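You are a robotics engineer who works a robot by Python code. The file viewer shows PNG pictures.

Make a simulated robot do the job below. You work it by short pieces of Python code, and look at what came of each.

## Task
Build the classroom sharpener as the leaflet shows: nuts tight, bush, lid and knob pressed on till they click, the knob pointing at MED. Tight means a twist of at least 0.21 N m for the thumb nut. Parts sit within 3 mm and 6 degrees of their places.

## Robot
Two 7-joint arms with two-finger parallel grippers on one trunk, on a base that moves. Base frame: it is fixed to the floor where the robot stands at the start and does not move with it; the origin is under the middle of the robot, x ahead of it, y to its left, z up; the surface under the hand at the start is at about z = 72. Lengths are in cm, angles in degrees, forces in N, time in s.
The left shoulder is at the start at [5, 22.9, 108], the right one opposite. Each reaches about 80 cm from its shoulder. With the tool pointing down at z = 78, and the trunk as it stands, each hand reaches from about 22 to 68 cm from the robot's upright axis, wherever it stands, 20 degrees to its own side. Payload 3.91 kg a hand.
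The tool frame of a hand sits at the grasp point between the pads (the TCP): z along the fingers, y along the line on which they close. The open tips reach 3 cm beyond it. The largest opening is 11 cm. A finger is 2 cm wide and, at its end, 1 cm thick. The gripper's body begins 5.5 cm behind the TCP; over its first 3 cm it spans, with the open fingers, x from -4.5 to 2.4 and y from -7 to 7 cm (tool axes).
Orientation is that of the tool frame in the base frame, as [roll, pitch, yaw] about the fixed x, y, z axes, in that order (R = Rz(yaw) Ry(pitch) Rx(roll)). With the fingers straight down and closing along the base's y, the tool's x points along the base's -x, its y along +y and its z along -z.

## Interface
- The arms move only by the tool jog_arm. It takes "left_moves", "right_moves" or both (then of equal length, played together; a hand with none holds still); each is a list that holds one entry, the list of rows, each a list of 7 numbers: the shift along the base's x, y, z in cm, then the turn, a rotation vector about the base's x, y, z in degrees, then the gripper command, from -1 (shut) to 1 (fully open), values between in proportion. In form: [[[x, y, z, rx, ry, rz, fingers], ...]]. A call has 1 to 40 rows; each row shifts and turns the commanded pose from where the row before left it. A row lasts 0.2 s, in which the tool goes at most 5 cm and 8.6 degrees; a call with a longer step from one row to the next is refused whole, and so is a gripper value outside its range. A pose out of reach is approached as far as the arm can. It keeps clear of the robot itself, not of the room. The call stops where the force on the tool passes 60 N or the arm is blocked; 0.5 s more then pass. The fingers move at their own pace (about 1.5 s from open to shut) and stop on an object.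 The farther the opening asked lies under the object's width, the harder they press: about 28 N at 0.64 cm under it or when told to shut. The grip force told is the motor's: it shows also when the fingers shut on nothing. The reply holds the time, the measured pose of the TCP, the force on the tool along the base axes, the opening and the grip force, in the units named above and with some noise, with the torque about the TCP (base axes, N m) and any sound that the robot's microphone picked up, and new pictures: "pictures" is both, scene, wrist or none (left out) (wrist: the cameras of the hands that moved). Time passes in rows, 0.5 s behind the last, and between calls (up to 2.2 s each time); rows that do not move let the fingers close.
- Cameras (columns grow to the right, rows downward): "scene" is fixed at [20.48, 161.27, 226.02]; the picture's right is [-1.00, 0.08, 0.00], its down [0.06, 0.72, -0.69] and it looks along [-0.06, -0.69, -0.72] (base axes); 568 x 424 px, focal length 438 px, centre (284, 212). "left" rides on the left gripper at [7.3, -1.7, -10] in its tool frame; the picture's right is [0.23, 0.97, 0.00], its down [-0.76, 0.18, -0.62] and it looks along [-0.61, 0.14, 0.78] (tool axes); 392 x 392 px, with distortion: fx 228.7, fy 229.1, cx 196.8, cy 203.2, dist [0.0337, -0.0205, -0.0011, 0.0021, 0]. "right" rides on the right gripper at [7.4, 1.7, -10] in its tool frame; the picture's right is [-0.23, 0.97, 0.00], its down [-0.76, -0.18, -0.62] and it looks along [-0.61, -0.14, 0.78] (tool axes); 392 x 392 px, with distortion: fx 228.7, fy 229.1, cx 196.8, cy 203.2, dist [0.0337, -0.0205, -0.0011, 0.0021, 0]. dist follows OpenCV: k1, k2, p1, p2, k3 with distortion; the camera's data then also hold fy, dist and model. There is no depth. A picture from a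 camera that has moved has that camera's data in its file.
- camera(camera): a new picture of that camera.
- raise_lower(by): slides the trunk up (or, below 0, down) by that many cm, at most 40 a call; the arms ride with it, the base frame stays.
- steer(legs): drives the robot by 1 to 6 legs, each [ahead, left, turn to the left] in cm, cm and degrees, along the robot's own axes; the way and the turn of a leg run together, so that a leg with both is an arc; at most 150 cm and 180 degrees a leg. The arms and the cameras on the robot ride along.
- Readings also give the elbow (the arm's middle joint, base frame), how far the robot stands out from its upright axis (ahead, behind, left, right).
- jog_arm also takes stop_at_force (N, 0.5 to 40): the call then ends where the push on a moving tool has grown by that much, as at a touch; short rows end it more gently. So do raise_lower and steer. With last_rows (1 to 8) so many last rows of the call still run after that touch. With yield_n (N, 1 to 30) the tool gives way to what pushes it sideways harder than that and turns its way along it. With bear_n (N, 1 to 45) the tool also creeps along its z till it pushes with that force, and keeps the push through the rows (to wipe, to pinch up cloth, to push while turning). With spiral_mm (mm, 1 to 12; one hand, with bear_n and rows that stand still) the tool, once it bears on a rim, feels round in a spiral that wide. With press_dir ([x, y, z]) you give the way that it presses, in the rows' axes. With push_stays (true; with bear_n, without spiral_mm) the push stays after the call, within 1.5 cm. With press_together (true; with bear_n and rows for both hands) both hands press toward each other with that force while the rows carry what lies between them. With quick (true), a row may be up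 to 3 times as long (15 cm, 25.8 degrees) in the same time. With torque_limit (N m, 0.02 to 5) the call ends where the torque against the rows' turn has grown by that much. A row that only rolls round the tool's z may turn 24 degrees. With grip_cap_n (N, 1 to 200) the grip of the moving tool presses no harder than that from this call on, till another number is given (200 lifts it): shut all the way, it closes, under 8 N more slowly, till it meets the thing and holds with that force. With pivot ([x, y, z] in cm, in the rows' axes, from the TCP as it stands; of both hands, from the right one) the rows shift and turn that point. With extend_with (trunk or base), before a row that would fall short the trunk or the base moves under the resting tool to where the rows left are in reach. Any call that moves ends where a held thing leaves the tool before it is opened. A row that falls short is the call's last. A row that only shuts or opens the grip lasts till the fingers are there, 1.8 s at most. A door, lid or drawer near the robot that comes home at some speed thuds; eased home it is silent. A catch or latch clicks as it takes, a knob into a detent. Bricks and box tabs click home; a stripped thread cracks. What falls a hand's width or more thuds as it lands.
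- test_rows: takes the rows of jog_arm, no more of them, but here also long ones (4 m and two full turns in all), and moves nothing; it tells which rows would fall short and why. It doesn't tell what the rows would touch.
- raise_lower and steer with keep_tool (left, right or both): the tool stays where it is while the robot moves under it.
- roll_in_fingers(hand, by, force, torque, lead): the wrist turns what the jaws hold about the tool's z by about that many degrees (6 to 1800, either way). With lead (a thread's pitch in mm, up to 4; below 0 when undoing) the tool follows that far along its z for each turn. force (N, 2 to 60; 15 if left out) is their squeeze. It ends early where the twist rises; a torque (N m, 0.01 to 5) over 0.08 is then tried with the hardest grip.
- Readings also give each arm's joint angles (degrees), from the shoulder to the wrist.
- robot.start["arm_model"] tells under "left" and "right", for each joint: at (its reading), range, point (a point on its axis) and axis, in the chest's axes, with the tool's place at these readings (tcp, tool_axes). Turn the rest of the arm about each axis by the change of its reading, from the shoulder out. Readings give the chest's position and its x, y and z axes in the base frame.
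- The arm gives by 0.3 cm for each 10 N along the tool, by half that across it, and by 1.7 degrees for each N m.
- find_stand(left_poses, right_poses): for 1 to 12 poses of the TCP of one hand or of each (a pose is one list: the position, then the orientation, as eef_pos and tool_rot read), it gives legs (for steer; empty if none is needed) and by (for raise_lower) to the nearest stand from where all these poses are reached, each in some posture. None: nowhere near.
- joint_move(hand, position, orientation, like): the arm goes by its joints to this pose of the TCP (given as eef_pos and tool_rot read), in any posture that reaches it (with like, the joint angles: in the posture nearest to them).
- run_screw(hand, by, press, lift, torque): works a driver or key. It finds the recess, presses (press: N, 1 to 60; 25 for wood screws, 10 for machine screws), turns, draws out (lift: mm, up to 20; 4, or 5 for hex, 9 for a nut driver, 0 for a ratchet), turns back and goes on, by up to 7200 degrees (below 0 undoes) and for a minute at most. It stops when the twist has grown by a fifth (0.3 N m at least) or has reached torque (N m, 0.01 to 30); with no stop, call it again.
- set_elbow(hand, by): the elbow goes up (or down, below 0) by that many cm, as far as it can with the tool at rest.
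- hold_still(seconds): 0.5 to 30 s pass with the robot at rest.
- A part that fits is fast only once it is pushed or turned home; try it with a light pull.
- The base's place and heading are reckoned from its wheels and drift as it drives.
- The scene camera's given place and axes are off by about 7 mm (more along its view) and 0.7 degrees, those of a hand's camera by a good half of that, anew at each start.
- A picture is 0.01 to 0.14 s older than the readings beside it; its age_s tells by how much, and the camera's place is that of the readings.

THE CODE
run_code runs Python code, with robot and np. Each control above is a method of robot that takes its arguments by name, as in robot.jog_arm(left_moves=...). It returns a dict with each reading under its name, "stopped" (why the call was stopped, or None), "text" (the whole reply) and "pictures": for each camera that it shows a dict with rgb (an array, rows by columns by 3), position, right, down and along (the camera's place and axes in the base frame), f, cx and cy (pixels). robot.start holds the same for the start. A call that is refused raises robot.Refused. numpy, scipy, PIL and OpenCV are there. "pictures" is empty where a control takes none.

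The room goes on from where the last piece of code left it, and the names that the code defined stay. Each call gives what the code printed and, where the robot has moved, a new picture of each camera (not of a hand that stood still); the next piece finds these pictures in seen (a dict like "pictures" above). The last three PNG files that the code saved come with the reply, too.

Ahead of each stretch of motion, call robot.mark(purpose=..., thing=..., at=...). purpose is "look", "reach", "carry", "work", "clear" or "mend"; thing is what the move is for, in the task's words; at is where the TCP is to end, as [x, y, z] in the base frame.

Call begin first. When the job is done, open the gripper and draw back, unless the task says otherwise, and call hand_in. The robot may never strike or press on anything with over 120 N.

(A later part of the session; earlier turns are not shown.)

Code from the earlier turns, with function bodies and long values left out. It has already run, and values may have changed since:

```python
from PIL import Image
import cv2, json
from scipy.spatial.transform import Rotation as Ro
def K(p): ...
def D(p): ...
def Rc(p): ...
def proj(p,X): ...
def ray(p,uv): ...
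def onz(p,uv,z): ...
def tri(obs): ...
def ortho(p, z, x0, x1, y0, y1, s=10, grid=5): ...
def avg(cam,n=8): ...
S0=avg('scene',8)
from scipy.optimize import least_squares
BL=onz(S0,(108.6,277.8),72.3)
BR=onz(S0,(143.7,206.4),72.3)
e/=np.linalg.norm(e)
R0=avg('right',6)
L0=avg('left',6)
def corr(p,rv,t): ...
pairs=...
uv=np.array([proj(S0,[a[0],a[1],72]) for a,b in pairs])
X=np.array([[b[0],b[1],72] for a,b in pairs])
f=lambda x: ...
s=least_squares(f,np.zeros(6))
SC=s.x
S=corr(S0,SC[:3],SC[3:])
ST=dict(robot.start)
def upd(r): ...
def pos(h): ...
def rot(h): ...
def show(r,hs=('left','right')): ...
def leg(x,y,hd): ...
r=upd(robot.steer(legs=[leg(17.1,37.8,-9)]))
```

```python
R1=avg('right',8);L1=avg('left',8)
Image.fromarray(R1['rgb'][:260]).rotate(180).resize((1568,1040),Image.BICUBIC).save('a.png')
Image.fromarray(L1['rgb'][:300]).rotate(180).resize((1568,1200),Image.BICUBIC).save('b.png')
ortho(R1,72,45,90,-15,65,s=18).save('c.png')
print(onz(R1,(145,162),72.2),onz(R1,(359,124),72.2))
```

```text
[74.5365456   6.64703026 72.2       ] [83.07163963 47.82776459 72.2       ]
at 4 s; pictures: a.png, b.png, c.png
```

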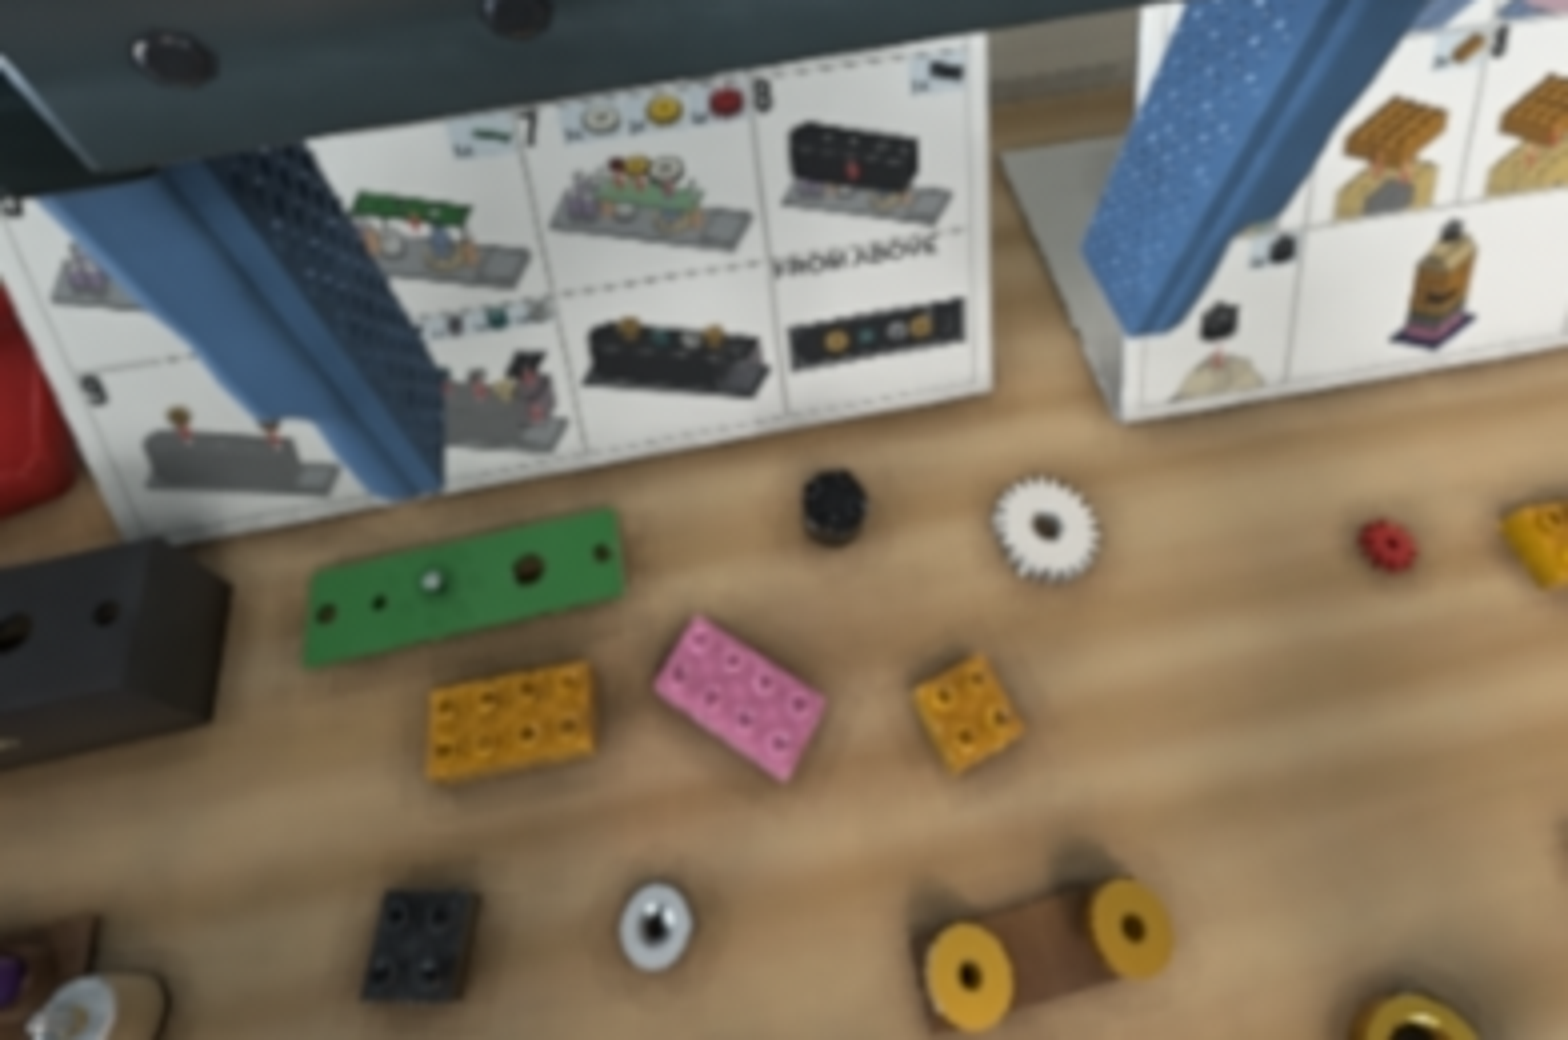

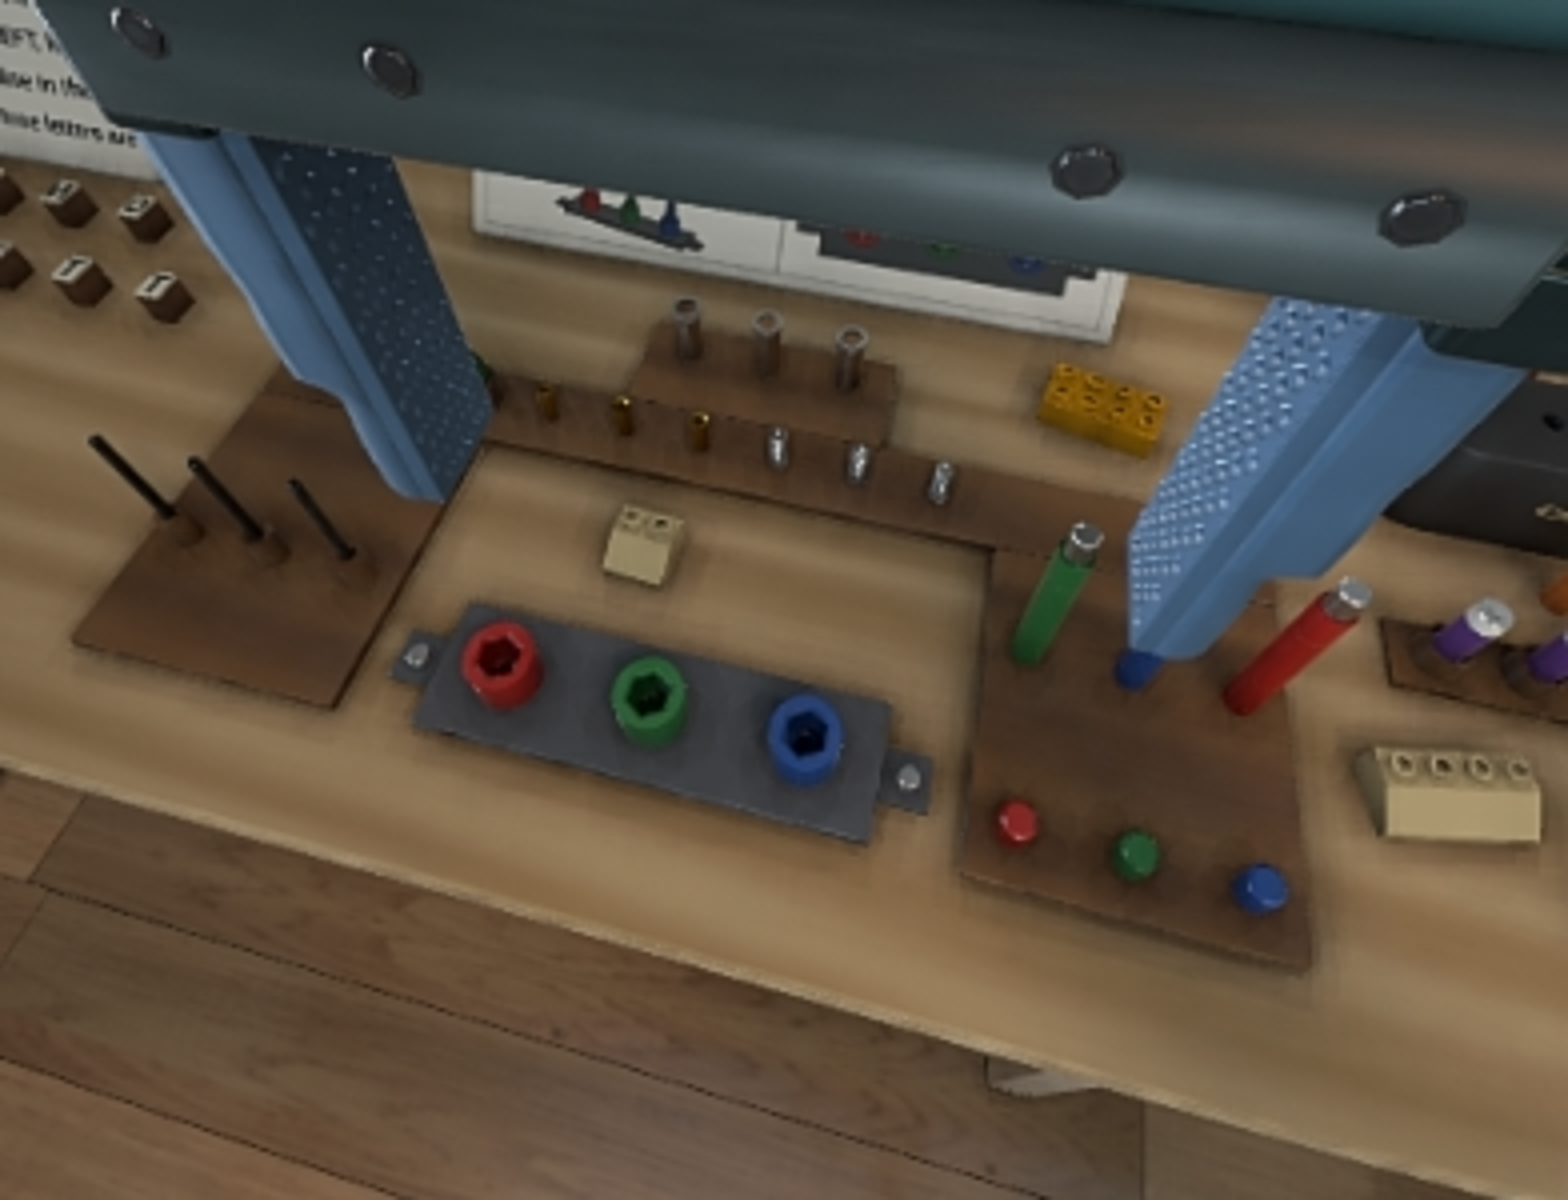

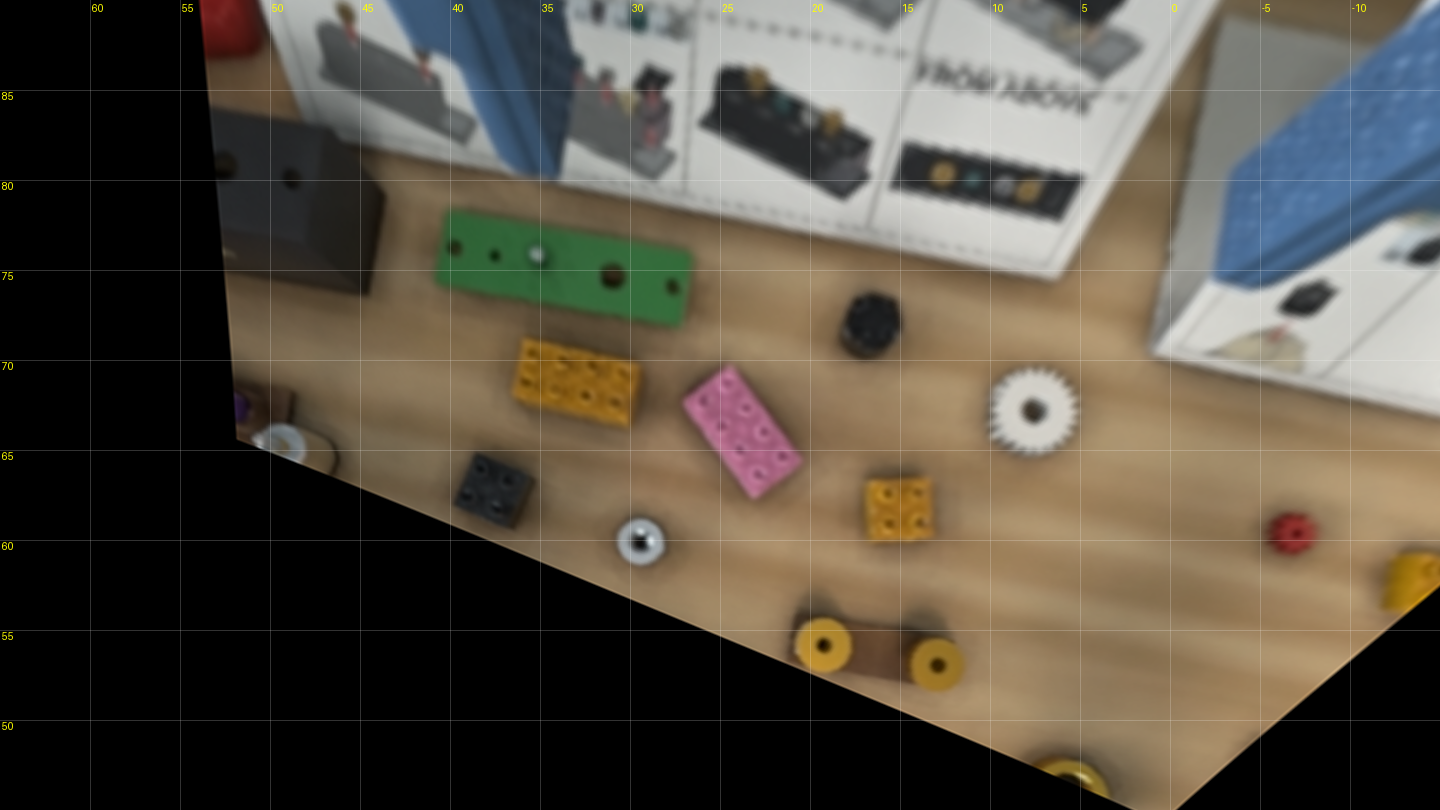

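```python
R00=Ro.from_matrix(np.diag([-1.,1,-1]))
def ori(yaw=-9,pitch=0,roll=0):
    return Ro.from_euler('z',yaw,degrees=True)*Ro.from_euler('y',-pitch,degrees=True)*Ro.from_euler('x',roll,degrees=True)*R00
def gval(w): return float(np.clip(w/5.5-1,-1,1))
GR={'left':1.0,'right':1.0}
def plan(h,wps,vmax=4.0,wmax=7.5,n=None,blend=2.5,p0=None,r0=None):
    """wps: list of (pos, Rotation or None, grip value or None). Smooth rows through rounded corners."""
    P=[pos(h) if p0 is None else np.array(p0,float)];Rr=[rot(h) if r0 is None else r0];G=[GR[h]]
    for w in wps:
        P.append(np.array(w[0],float));Rr.append(w[1] if len(w)>1 and w[1] is not None else Rr[-1]);G.append(w[2] if len(w)>2 and w[2] is not None else G[-1])
    ps=[P[0]];rs=[np.zeros(3)];gs=[G[0]];RR=[Rr[0]]
    for i in range(1,len(P)):
        dv=(Rr[i]*Rr[i-1].inv()).as_rotvec()
        c=max(np.linalg.norm(P[i]-P[i-1])/vmax,np.degrees(np.linalg.norm(dv))/wmax,1e-3)
        m=max(int(np.ceil(c*40)),1)
        for k in range(1,m+1):
            t=k/m;ps.append(P[i-1]+(P[i]-P[i-1])*t);RR.append(Ro.from_rotvec(dv*t)*Rr[i-1]);gs.append(G[i-1]+(G[i]-G[i-1])*t)
    ps=np.array(ps);gs=np.array(gs);Q=np.array([x.as_quat() for x in RR])
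    for i in range(1,len(Q)):
        if Q[i]@Q[i-1]<0:Q[i]*=-1
    b=int(blend/vmax*40)
    if len(P)>2 and b>0:
        def sm(A):
            o=A.copy();N=len(A)
            for i in range(N):
                k=min(b,i,N-1-i);o[i]=A[i-k:i+k+1].mean(0)
            return o
        ps=sm(ps);Q=sm(Q)
    L=(len(ps)-1)/40
    N=n or int(np.ceil(L+min(2,np.sqrt(L)*1.0+.5)))
    N=max(N,1)
    # trapezoid timing
    ta=min(2.0,N/2.);tt=np.arange(N+1.)
    s=np.where(tt<ta,tt**2/(2*ta),np.where(tt>N-ta,(N-ta)-(N-tt)**2/(2*ta),tt-ta/2))/(N-ta)
    idx=s*(len(ps)-1);ar=np.arange(len(ps))
    pp=np.stack([np.interp(idx,ar,ps[:,k]) for k in range(3)],1)
    qq=Ro.from_quat(np.stack([np.interp(idx,ar,Q[:,k]) for k in range(4)],1));gg=np.interp(idx,ar,gs)
    rows=[]
    for i in range(1,N+1):
        rows.append([*map(float,pp[i]-pp[i-1]),*map(float,np.degrees((qq[i]*qq[i-1].inv()).as_rotvec())),float(np.clip(gg[i],-1,1))])
    return rows
def mkrows(left=None,right=None,**k):
    W={h:w for h,w in(('left',left),('right',right)) if w}
    N=max(len(plan(h,w,**k)) for h,w in W.items())
    k=dict(k);k['n']=N
    return {h+'_moves':[plan(h,w,**k)] for h,w in W.items()}
def jog(**a):
    r=upd(robot.jog_arm(**a))
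    for h in('left','right'):
        if h+'_moves' in a: GR[h]=a[h+'_moves'][0][-1][6]
    return r
def go(left=None,right=None,opts={},quiet=False,**k):
    a=mkrows(left,right,**k);r=jog(**a,**opts)
    if not quiet: show(r,[h for h in('left','right') if h+'_moves' in a])
    return r
def test(left=None,right=None,**k):
    a=mkrows(left,right,**k);r=robot.test_rows(**a);print(len(list(a.values())[0][0]),'rows:',r['text']);return r
CAMP={'left':np.array([7.3,-1.7,-10.]),'right':np.array([7.4,1.7,-10.])}
def camR(h):
    p=robot.start['pictures'][h];Rt=Ro.from_euler('xyz',robot.start[h+'_tool_rot'],degrees=True).as_matrix()
    return Rc(p)@Rt
def viewpose(h,target,R,d,uv=(190,110)):
    p=robot.start['pictures'][h];n=np.array([(uv[0]-p['cx'])/p['f'],(uv[1]-p['cy'])/p['f'],1]);n/=np.linalg.norm(n)
    return np.array(target)-R.apply(CAMP[h]+d*(n@camR(h)))
LB=np.array([83.1,47.8,72.2]);La=np.array([-.204,-.979,0]);Lb=np.array([.979*.5,-.204*.5,.866]);Ln=np.cross(La,Lb)
def leaf(a,b): return LB+a*La+b*Lb
Rv=ori(-19,38)
V1=viewpose('left',leaf(11,19.5),Rv,20.5);print(V1,Ln)
for q in([0,6.5,3],[0,-6.5,3],[-1,6.5,3],[-1,-6.5,3],[-4.5,7,-5.5],[-4.5,-7,-5.5]): print((V1+Rv.apply(q)-LB)@Ln)
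test(left=[(V1,Rv)],right=[([52,2,100],ori(-9))])
```

```text
[86.27613192 37.4368057  97.71970914] [-0.847814   0.176664   0.5000285]
4.75972365515341
6.1764915487758145
4.390560334537349
5.807328228159753
10.889219441232536
12.414969480518206
18 rows: left hand would fall short: row 12, 13, 14, 15, 16, 17, 18 (row 12: the arm would meet the robot's body; short by 1.7 cm and 1.0 degrees; another posture of the arm reaches the last pose; with extend_with the robot looks for a place from which the rows are in reach)
at 4 s; pictures: scene
```

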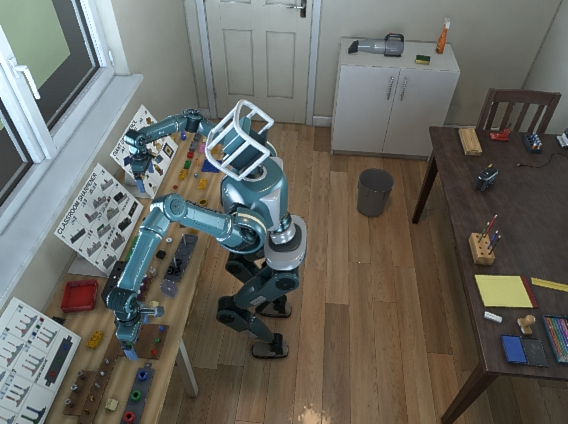

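```python
AM=robot.start['arm_model']
def chest():
    return np.array(ST['chest position'],float),np.array(ST['chest axes'],float)
def fk(h,q,ch=None):
    m=AM[h];R=np.eye(3);t=np.zeros(3);pts=[]
    for i in range(7):
        a=np.array(m['axis'][i]);a=a/np.linalg.norm(a);p=np.array(m['point'][i])
        pts.append(R@p+t)
        Ri=Ro.from_rotvec(a*np.radians(q[i]-m['at'][i])).as_matrix()
        t=R@(p-Ri@p)+t;R=R@Ri
    cp,ca=ch or chest()
    T=np.array(m['tool_axes']).T
    return cp+ca.T@(R@np.array(m['tcp'])+t),ca.T@R@T,np.array([cp+ca.T@p for p in pts])
def ik(h,p,R,q0,ez=None,ch=None):
    rg=np.array(AM[h]['range'])
    def f(q):
        a,b,c=fk(h,q,ch)
        e=np.r_[a-p,np.degrees(Ro.from_matrix(b@R.as_matrix().T).as_rotvec())*.5,(q-q0)*.002]
        return np.r_[e,(c[3][2]-ez)*.1] if ez is not None else e
    s=least_squares(f,np.clip(q0,rg[:,0]+1,rg[:,1]-1),bounds=(rg[:,0],rg[:,1]))
    return s.x.round(1),float(np.linalg.norm(s.fun[:6]).round(2)),fk(h,s.x,ch)[2][3].round(1)
for h in('left','right'): print(fk(h,ST[h+'_joint angles'])[0],pos(h),fk(h,ST[h+'_joint angles'])[2][3])
qL=np.array(ST['left_joint angles'])
for name,p,R in(('mid',[58,54,98],ori(-9)),('V1',V1,Rv),('V2',viewpose('left',leaf(31,19.5),ori(-28,38),20.5),ori(-28,38)),('base',[53,45,78],ori(-9)),('lid',[79,52,78],ori(-9))):
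    for ez in(120,112,104): print(name,ez,ik('left',np.array(p),R,qL,ez))
```

```text
[ 57.49956415  93.49765484 104.33789673] [ 57.49  93.55 104.33] [ 46.60659653  66.34221931 130.33598358]
[ 64.18047686  22.65608818 105.49014478] [ 64.18  22.76 105.43] [ 45.47074385   0.46749136 116.59860557]
mid 120 (array([150.7, -23. , 147. , 116.2,  45.6,  62.2, 129.7]), 6.25, array([ 39.8,  45.7, 132.5]))
mid 112 (array([150.6, -23. , 147. , 116.1,  45.6,  62.2, 129.7]), 6.25, array([ 39.9,  45.7, 132.5]))
mid 104 (array([150.5, -23. , 147. , 116. ,  45.6,  62.2, 129.8]), 6.25, array([ 39.9,  45.7, 132.4]))
V1 120 (array([117.5, -23. , 147. ,  52.8,  60.8,  44.7, 149.1]), 4.3, array([ 50.5,  44. , 119.9]))
V1 112 (array([117.4, -23. , 147. ,  52.6,  60.7,  44.7, 149.3]), 4.3, array([ 50.5,  44. , 119.9]))
V1 104 (array([117.3, -23. , 147. ,  52.4,  60.5,  44.6, 149.5]), 4.3, array([ 50.6,  44. , 119.8]))
V2 120 (array([ 96.7, -23. , 147. ,   3.4,  43.4,  57.9, 172. ]), 6.57, array([ 53. ,  43.6, 109.8]))
V2 112 (array([ 96.6, -23. , 147. ,   3.3,  43.4,  57.8, 172. ]), 6.57, array([ 53. ,  43.6, 109.7]))
V2 104 (array([ 96.5, -23. , 147. ,   3.2,  43.3,  57.8, 172. ]), 6.57, array([ 53. ,  43.6, 109.7]))
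base 120 (array([114.9, -23. , 147. , 118.6,  87.8,  55.1,  97.8]), 14.61, array([ 51. ,  43.9, 118.8]))
base 112 (array([114.8, -23. , 147. , 118.4,  87.8,  55.1,  97.9]), 14.61, array([ 51. ,  43.9, 118.7]))
base 104 (array([114.6, -23. , 147. , 118.3,  87.9,  55.1,  97.9]), 14.61, array([ 51.1,  43.9, 118.6]))
lid 120 (array([103.4, -16.1, 147. ,  61.8,  46. ,  54.3, 156.2]), 0.07, array([ 54.2,  47. , 113.4]))
lid 112 (array([100.5, -19.5, 138.7,  61.5,  55.1,  57.9, 153. ]), 0.0, array([ 53.8,  45.5, 112. ]))
lid 104 (array([ 96. , -23. , 127.6,  60.9,  65.9,  63. , 150. ]), 0.13, array([ 53.2,  44. , 109.9]))
at 4 s; pictures: none, as the robot has not moved
```

```python
rng=np.random.default_rng(0)
def fams(h,p,R,ez,n=25):
    rg=np.array(AM[h]['range']);out=[]
    for _ in range(n):
        q,e,el=ik(h,np.array(p,float),R,rng.uniform(rg[:,0],rg[:,1]),ez)
        if e<.1 and not any(np.abs(q-o[0]).max()<12 for o in out): out.append((q,el))
    return out
for name,p,R in(('mid',[58,54,98],ori(-9)),('V1',V1,Rv),('base',[53,45,78],ori(-9))):
    for ez in(112,102):
        for o in fams('left',p,R,ez,14): print(name,ez,o)
```

```text
mid 112 (array([ -66. ,  121.4,   80. ,  121.1,  -73.9,   92.7, -118. ]), array([ 46.4,  81.7, 115. ]))
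mid 112 (array([ 102. ,   58.9,  -86. ,  121.1,  -77.2,   98.9, -116.4]), array([ 47.3,  81.6, 111.9]))
mid 112 (array([102. ,  58.9, -85.9, 121.1, 102.8, -98.9,  63.6]), array([ 47.3,  81.6, 111.9]))
mid 112 (array([-66. , 121.4,  80. , 121.1, 106.1, -92.7,  62. ]), array([ 46.4,  81.7, 115. ]))
mid 102 (array([  75.1,   53.3,  -54. ,  121.1,   94.9, -115. ,   66.2]), array([ 49.2,  79.7, 104.1]))
mid 102 (array([  75.1,   53.3,  -54. ,  121.1,  -85.2,  115. , -113.8]), array([ 49.2,  79.7, 104.1]))
mid 102 (array([-66. , 121.3,  80. , 121.2, 106.1, -92.7,  62. ]), array([ 46.4,  81.7, 115. ]))
V1 112 (array([ 97.5,  23. , -94.2,  69.3,  72.4, -61.4,  42.3]), array([ 56.5,  64.7, 111.8]))
V1 112 (array([  98.2,   23. ,  -95.3,   69.3, -106.8,   60.8, -137.5]), array([ 56.5,  64.7, 112.1]))
V1 102 (array([ 76.8,  17.9, -56.4,  69.3,  46.2, -79.3,  31.1]), array([ 56.5,  62.3, 102.3]))
V1 102 (array([ 62. , -23. ,  15.4,  69. , 159.1,  89.7, 167.1]), array([50.2, 43.5, 96.3]))
V1 102 (array([ 62. , -23. ,  15.3,  69. , -20.9, -89.7, -12.8]), array([50.3, 43.5, 96.3]))
V1 102 (array([  77. ,   18.1,  -56.9,   69.3, -133.4,   79.1, -148.7]), array([ 56.5,  62.4, 102.4]))
base 112 (array([ 101.5,   34.1, -126.2,  123.6,  -98.8,   60.1,  -91. ]), array([ 54.6,  70.9, 112.2]))
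base 112 (array([ 100.9,   34.5, -125.6,  123.6,   80.9,  -60.7,   88.9]), array([ 54.6,  71. , 112. ]))
base 102 (array([ 75.6,  42.4, -97.3, 123.6,  71.6, -82. ,  83.4]), array([ 52.4,  74.7, 101.8]))
base 102 (array([  76.6,   42.3,  -98.3,  123.6, -108.1,   81.3,  -96.4]), array([ 52.5,  74.6, 102.2]))
at 4 s; pictures: none, as the robot has not moved
```

```python
M1=np.array([54,52,100.]);RM=ori(-14,0)
qA=ik('left',M1,RM,np.array([102,59,-86,121,-77,99,-116.]),114);print(qA)
for t in np.linspace(0,1,11):
    q=qL+(qA[0]-qL)*t;a,b,c=fk('left',q);print(t.round(1),a.round(0),b[:,2].round(2),c[3].round(0))
```

```text
(array([ 108.2,   56.8,  -86.9,  127. ,  -70.9,   98.4, -112.9]), 0.0, array([ 47.6,  80.9, 114. ]))
0.0 [ 57.  93. 104.] [-0.  0. -1.] [ 47.  66. 130.]
0.1 [ 41.  99. 107.] [-0.34  0.05 -0.94] [ 47.  68. 129.]
0.2 [ 26.  98. 114.] [-0.62 -0.06 -0.78] [ 47.  70. 128.]
0.3 [ 15.  90. 122.] [-0.76 -0.28 -0.59] [ 48.  72. 126.]
0.4 [ 12.  78. 131.] [-0.71 -0.54 -0.44] [ 48.  73. 125.]
0.5 [ 16.  65. 136.] [-0.53 -0.76 -0.39] [ 48.  75. 124.]
0.6 [ 25.  54. 136.] [-0.27 -0.85 -0.46] [ 48.  76. 122.]
0.7 [ 35.  47. 132.] [-0.04 -0.79 -0.61] [ 49.  77. 120.]
0.8 [ 45.  45. 123.] [ 0.09 -0.59 -0.8 ] [ 49.  78. 118.]
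0.9 [ 52.  47. 112.] [ 0.1  -0.31 -0.95] [ 48.  79. 116.]
1.0 [ 54.  52. 100.] [ 0.  0. -1.] [ 48.  81. 114.]
at 4 s; pictures: none, as the robot has not moved
```

```python
def swiv(h,p,R,q0,phi,ch=None,lim=True):
    rg=np.array(AM[h]['range'],float)
    if not lim: rg=rg*0+[-400,400]
    def ang(c):
        s,e,w=c[1],c[3],c[5];n=(w-s)/np.linalg.norm(w-s);up=np.array([0,0,1.])-n*n[2];up/=np.linalg.norm(up);sd=np.cross(up,n)*(1 if h=='left' else -1)
        return np.degrees(np.arctan2((e-s)@sd,(e-s)@up))
    if phi is None: return ang(fk(h,q0,ch)[2])
    def f(q):
        a,b,c=fk(h,q,ch)
        return np.r_[a-p,np.degrees(Ro.from_matrix(b@R.as_matrix().T).as_rotvec())*.5,(ang(c)-phi)*.3]
    s=least_squares(f,np.clip(q0,rg[:,0]+.1,rg[:,1]-.1),bounds=(rg[:,0],rg[:,1]))
    return s.x.round(1),float(np.linalg.norm(s.fun).round(2)),fk(h,s.x,ch)[2][3].round(1)
print(swiv('left',None,None,qL,None))
for p in(pos('left'),np.array([58,72,102.])):
  q=qL.copy();print(p)
  for phi in range(-40,100,10):
    q,e,el=swiv('left',p,rot('left'),q,phi,lim=False);print(phi,q,e,el)
```

```text
-34.066929142623245
[ 57.49  93.55 104.33]
-40 [136.9  14.9 105.1  81.3  39.1  75.6  97. ] 0.0 [ 48.   65.6 129.2]
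-30 [143.3  16.8 111.   81.3  30.   71.8 102.7] 0.0 [ 45.6  67.  131. ]
-20 [149.4  19.4 116.8  81.3  20.4  69.  109. ] 0.0 [ 43.2  68.6 132.3]
-10 [155.4  22.6 122.3  81.3  10.3  67.2 115.9] 0.0 [ 40.8  70.5 133.1]
0 [161.2  26.3 127.6  81.3   0.   66.6 123.1] 0.0 [ 38.3  72.6 133.3]
10 [166.7  30.4 132.7  81.3 -10.3  67.2 130.2] 0.0 [ 36.   74.8 133.1]
20 [172.1  35.  137.4  81.3 -20.4  69.  137.1] 0.0 [ 33.9  77.1 132.3]
30 [177.3  39.9 141.9  81.3 -30.   71.8 143.4] 0.0 [ 32.1  79.3 131. ]
40 [182.4  45.  146.2  81.3 -39.1  75.6 149.1] 0.0 [ 30.5  81.5 129.2]
50 [187.4  50.5 150.1  81.3 -47.7  80.1 154. ] 0.0 [ 29.3  83.6 127.1]
60 [192.5  56.2 153.8  81.3 -55.7  85.3 158.1] 0.0 [ 28.5  85.4 124.6]
70 [197.7  62.  157.   81.3 -63.3  91.  161.5] 0.0 [ 28.2  87.  121.9]
80 [203.3  67.9 159.6  81.3 -70.6  97.1 164.1] 0.0 [ 28.2  88.2 118.9]
90 [209.9  74.  161.   81.3 -77.8 103.4 165.9] 0.0 [ 28.7  89.2 115.9]
[ 58.  72. 102.]
-40 [145.9 -17.3 124.4 113.9  41.7  64.8 111.7] 0.0 [ 42.5  48.8 132.4]
-30 [152.6 -12.2 131.8 113.9  32.8  59.6 119.3] 0.0 [ 40.4  51.7 134.6]
-20 [158.5  -6.3 138.4 113.9  22.8  55.7 128.2] 0.0 [ 38.4  55.1 136.3]
-10 [1.637e+02 1.000e-01 1.443e+02 1.139e+02 1.170e+01 5.310e+01 1.382e+02] 0.0 [ 36.5  58.8 137.4]
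0 [168.2   7.  149.7 113.9  -0.   52.3 148.9] 0.0 [ 34.8  62.7 137.7]
10 [172.1  14.3 154.6 113.9 -11.8  53.2 159.5] 0.0 [ 33.3  66.7 137.4]
20 [175.5  21.9 159.2 113.9 -22.9  55.7 169.5] 0.0 [ 32.1  70.6 136.3]
30 [178.4  29.8 163.6 113.9 -32.9  59.7 178.4] 0.0 [ 31.3  74.4 134.6]
40 [180.9  37.8 167.9 113.9 -41.7  64.8 186. ] 0.0 [ 30.8  78.  132.4]
50 [182.8  45.9 172.3 113.9 -49.4  70.9 192.4] 0.0 [ 30.7  81.2 129.5]
60 [184.   54.1 177.  113.9 -56.1  77.7 197.8] 0.0 [ 30.9  83.9 126.3]
70 [184.   62.3 182.6 113.9 -62.1  85.  202.2] 0.0 [ 31.5  86.1 122.7]
80 [181.7  70.5 190.4 113.9 -67.4  92.7 205.8] 0.0 [ 32.4  87.7 118.8]
90 [172.2  78.4 205.2 113.9 -72.4 100.7 208.7] 0.0 [ 33.7  88.6 114.8]
at 4 s; pictures: none, as the robot has not moved
```

```python
M1=np.array([50,48,99.]);RM=ori(-14,0)
qA=ik('left',M1,RM,np.array([102,59,-86,121,-77,99,-116.]),114);print(qA)
robot.mark(purpose='look',thing='sharpener parts and leaflet',at=M1.tolist())
try:
    r=upd(robot.joint_move(hand='left',position=M1.tolist(),orientation=RM.as_euler('xyz',degrees=True).tolist(),like=qA[0].tolist()));print(r['text'])
except robot.Refused as e: print('refused',e)
```

```text
(array([105.2,  49.3, -83.4, 132.6, -70.3,  96.4, -99.8]), 0.0, array([ 50.3,  77.8, 114. ]))
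clock: 13.5
left_eef_pos: [49.94, 47.92, 99.02]
left_tool_rot: [-179.8, 0.1, 166.1]
left_contact_force: [0.5, 0.0, 0.2]
left_torque: [0.01, -0.01, 0.02]
left_gripper_width: 11.0
left_gripper_force: 0.0
left_joint angles: [106.3, 49.3, -84.5, 132.8, -70.1, 95.5, -99.7]
left_elbow: [50.06, 77.69, 114.25]
right_eef_pos: [64.25, 22.77, 105.53]
right_tool_rot: [180.0, 0.0, 170.8]
right_contact_force: [0.1, 0.2, -0.4]
right_torque: [-0.02, 0.0, 0.0]
right_gripper_width: 11.0
right_gripper_force: 0.1
right_joint angles: [106.2, 20.7, -83.4, 81.0, -76.5, 104.2, -117.0]
right_elbow: [45.45, 0.64, 116.81]
trunk travel left (down, up): [-30.0, 20.3]
robot x, y, heading: [17.49, 37.36, -9.3]
stands out: [52.9, 29.5, 51.2, 38.4]
chest position: [17.58, 37.45, 108.11]
chest axes: [[0.9872, -0.1595, 0.0], [0.1595, 0.9872, 0.0001], [0.0, -0.0001, 1.0]]
at 14 s; pictures: scene, left
```

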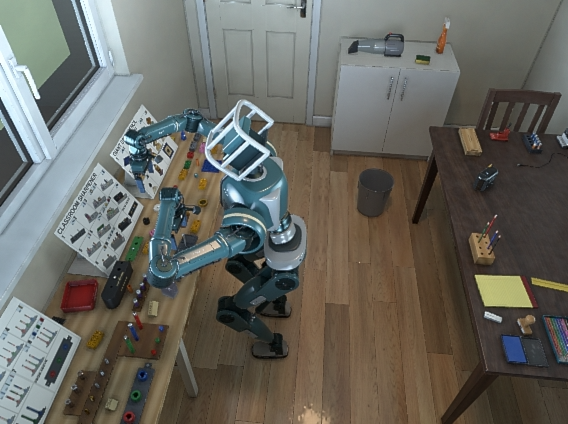

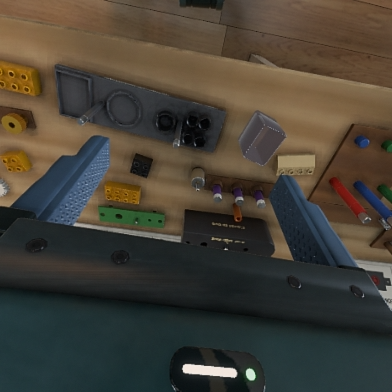

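```python
L2=avg('left',8)
def big(p,name,box=None,s=4,flip=True):
    im=Image.fromarray(p['rgb'])
    if box: im=im.crop(box)
    if flip: im=im.rotate(180)
    im.resize((int(im.width*s),int(im.height*s)),Image.BICUBIC).save(name)
big(L2,'a.png',(0,30,392,270))
def leafim(p,a0=-1,a1=43,b0=-1,b1=31,s=36):
    A,B=np.meshgrid(a0+np.arange(int((a1-a0)*s))/s,b1-np.arange(int((b1-b0)*s))/s)
    uv=proj(p,LB+A[...,None]*La+B[...,None]*Lb).astype(np.float32)
    return Image.fromarray(cv2.remap(p['rgb'],uv[...,0],uv[...,1],cv2.INTER_CUBIC))
mv=dict(left=[(V1,Rv)],right=[([49,4,96],ori(-9))])
t=test(**mv)
if 'short' not in t['text']:
    robot.mark(purpose='look',thing='leaflet',at=V1.tolist())
    go(**mv)
    L3=avg('left',8);R2=avg('right',8)
    leafim(L3,-1,28,6,31,50).save('b.png');big(R2,'c.png',(0,0,392,260))
```

```text
12 rows: every row is in reach
t=16.5 stopped=None
 left: p=[86.32, 37.51, 97.6] rot=[179.8, 37.9, 161.0] F=[1.1, -0.4, 0.1] T=[0.01, -0.01, 0.01] w=11.0 g=0.0 q=[95.4, 23.0, -90.6, 69.1, -110.1, 63.4, -138.3]
 right: p=[48.94, 3.91, 95.87] rot=[180.0, 0.0, 170.8] F=[0.5, -0.8, 0.0] T=[0.0, 0.01, -0.03] w=11.0 g=0.1 q=[100.2, 69.3, -87.7, 123.4, -80.4, 97.8, -125.2]
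 left joints allow a turn about the tool's z of: [30.0, -340.0]
 right joints allow a turn about the tool's z of: [300.0, -40.0]
at 17 s; pictures: scene, right, left, a.png, b.png, c.png
```

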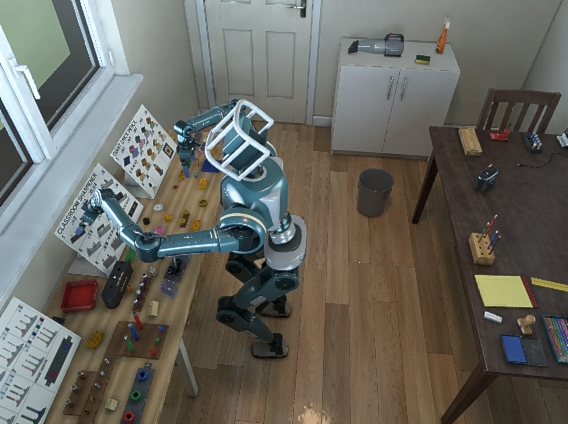

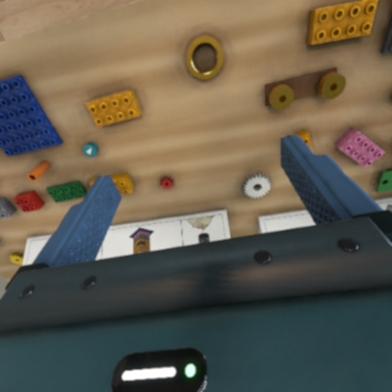

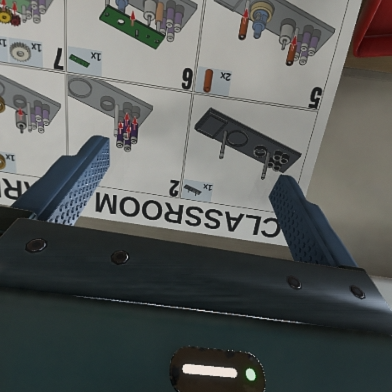

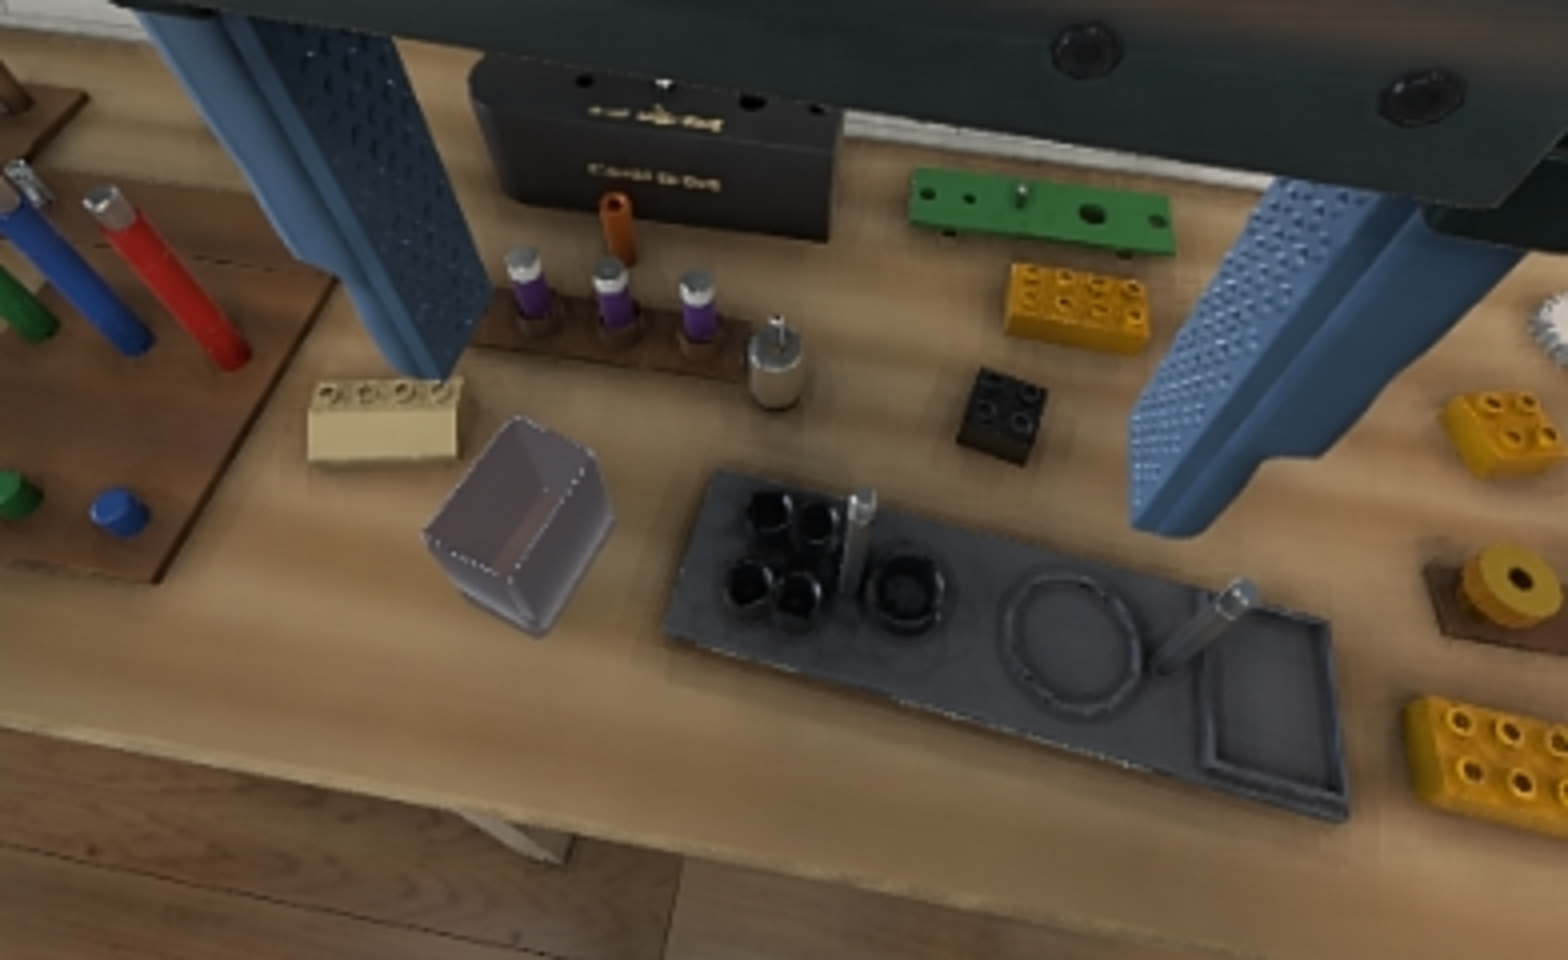

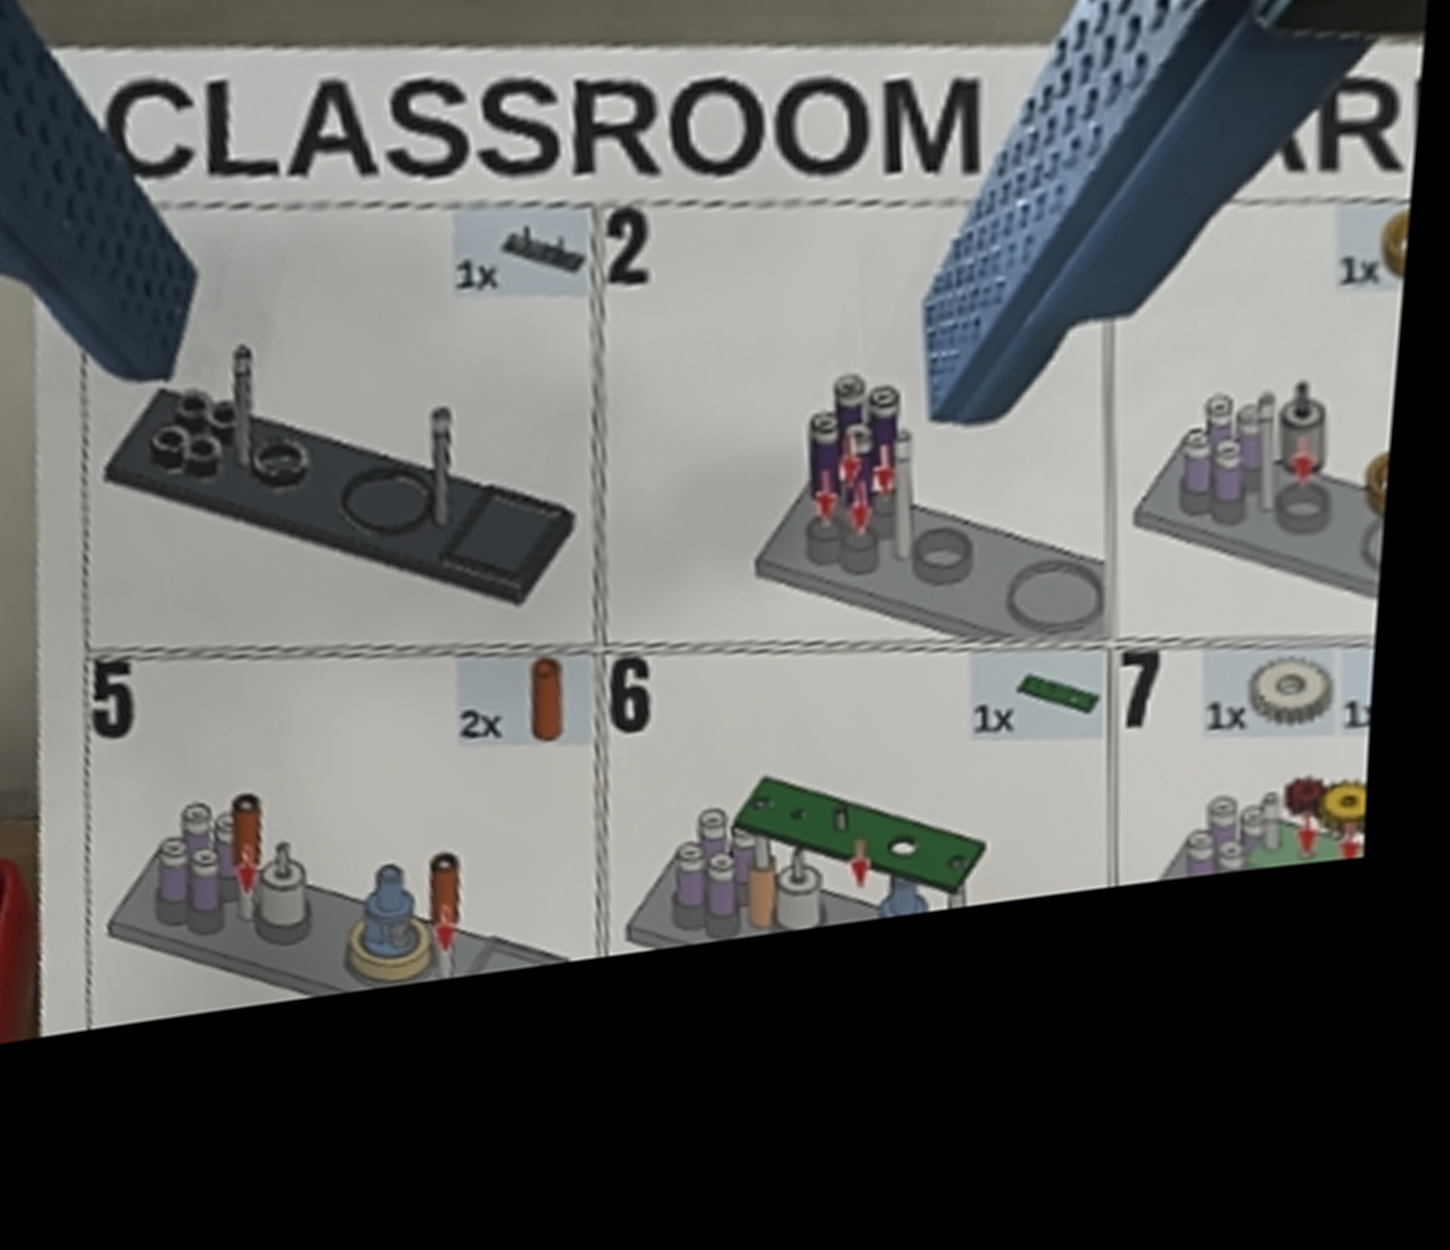

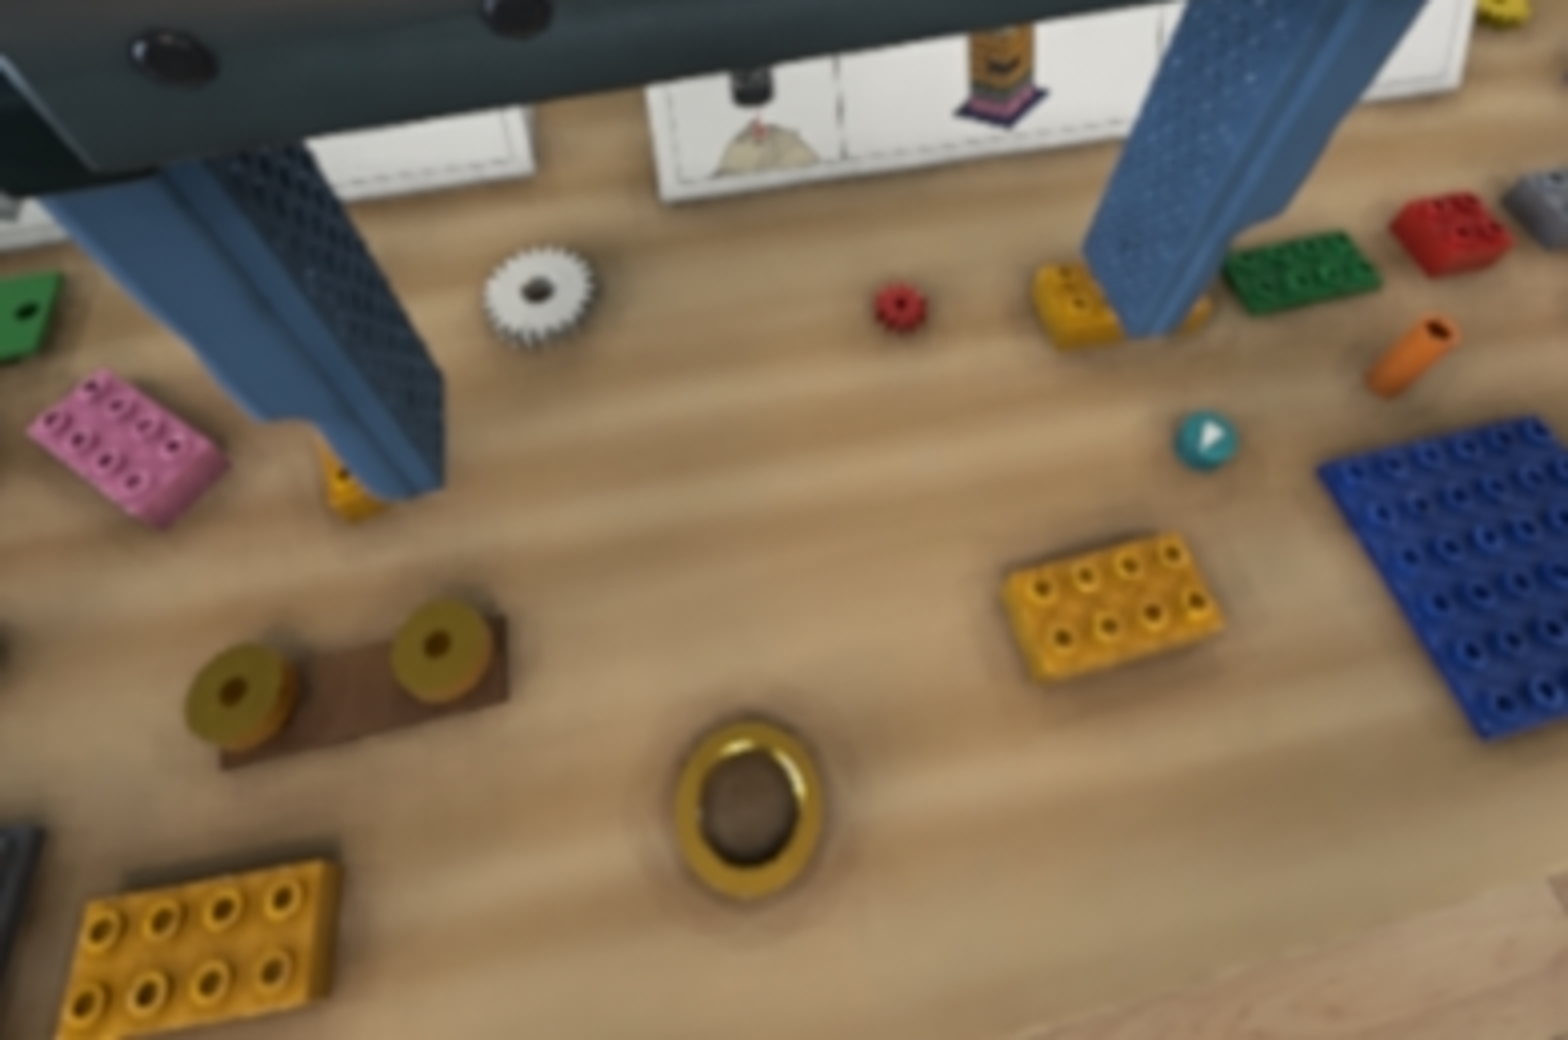

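```python
def clear(V,R): return min((V+R.apply(q)-LB)@Ln for q in([1,6.5,3],[1,-6.5,3],[-1,6.5,3],[-1,-6.5,3],[-4.5,7,-5.5],[-4.5,-7,-5.5]))
Rv2=ori(-27,40);V2=viewpose('left',leaf(30.5,17.5),Rv2,21);print(V2,clear(V2,Rv2))
t=test(left=[(V2,Rv2)])
if 'short' not in t['text']:
    robot.mark(purpose='look',thing='leaflet',at=V2.tolist())
    go(left=[(V2,Rv2)])
    L4=avg('left',8)
    leafim(L4,17,43,5,29,56).save('b.png')
```

```text
[81.04863929 19.40788881 96.09795348] 4.115078552144913
7 rows: every row is in reach
t=18.4 stopped=None
 left: p=[81.01, 19.51, 96.2] rot=[-180.0, 39.8, 153.0] F=[-0.4, 0.5, -0.2] T=[0.04, 0.02, -0.01] w=11.0 g=0.0 q=[94.0, -1.6, -91.6, 55.0, -113.1, 60.9, -134.2]
 left joints allow a turn about the tool's z of: [40.0, -330.0]
at 18 s; pictures: scene, left, b.png
```

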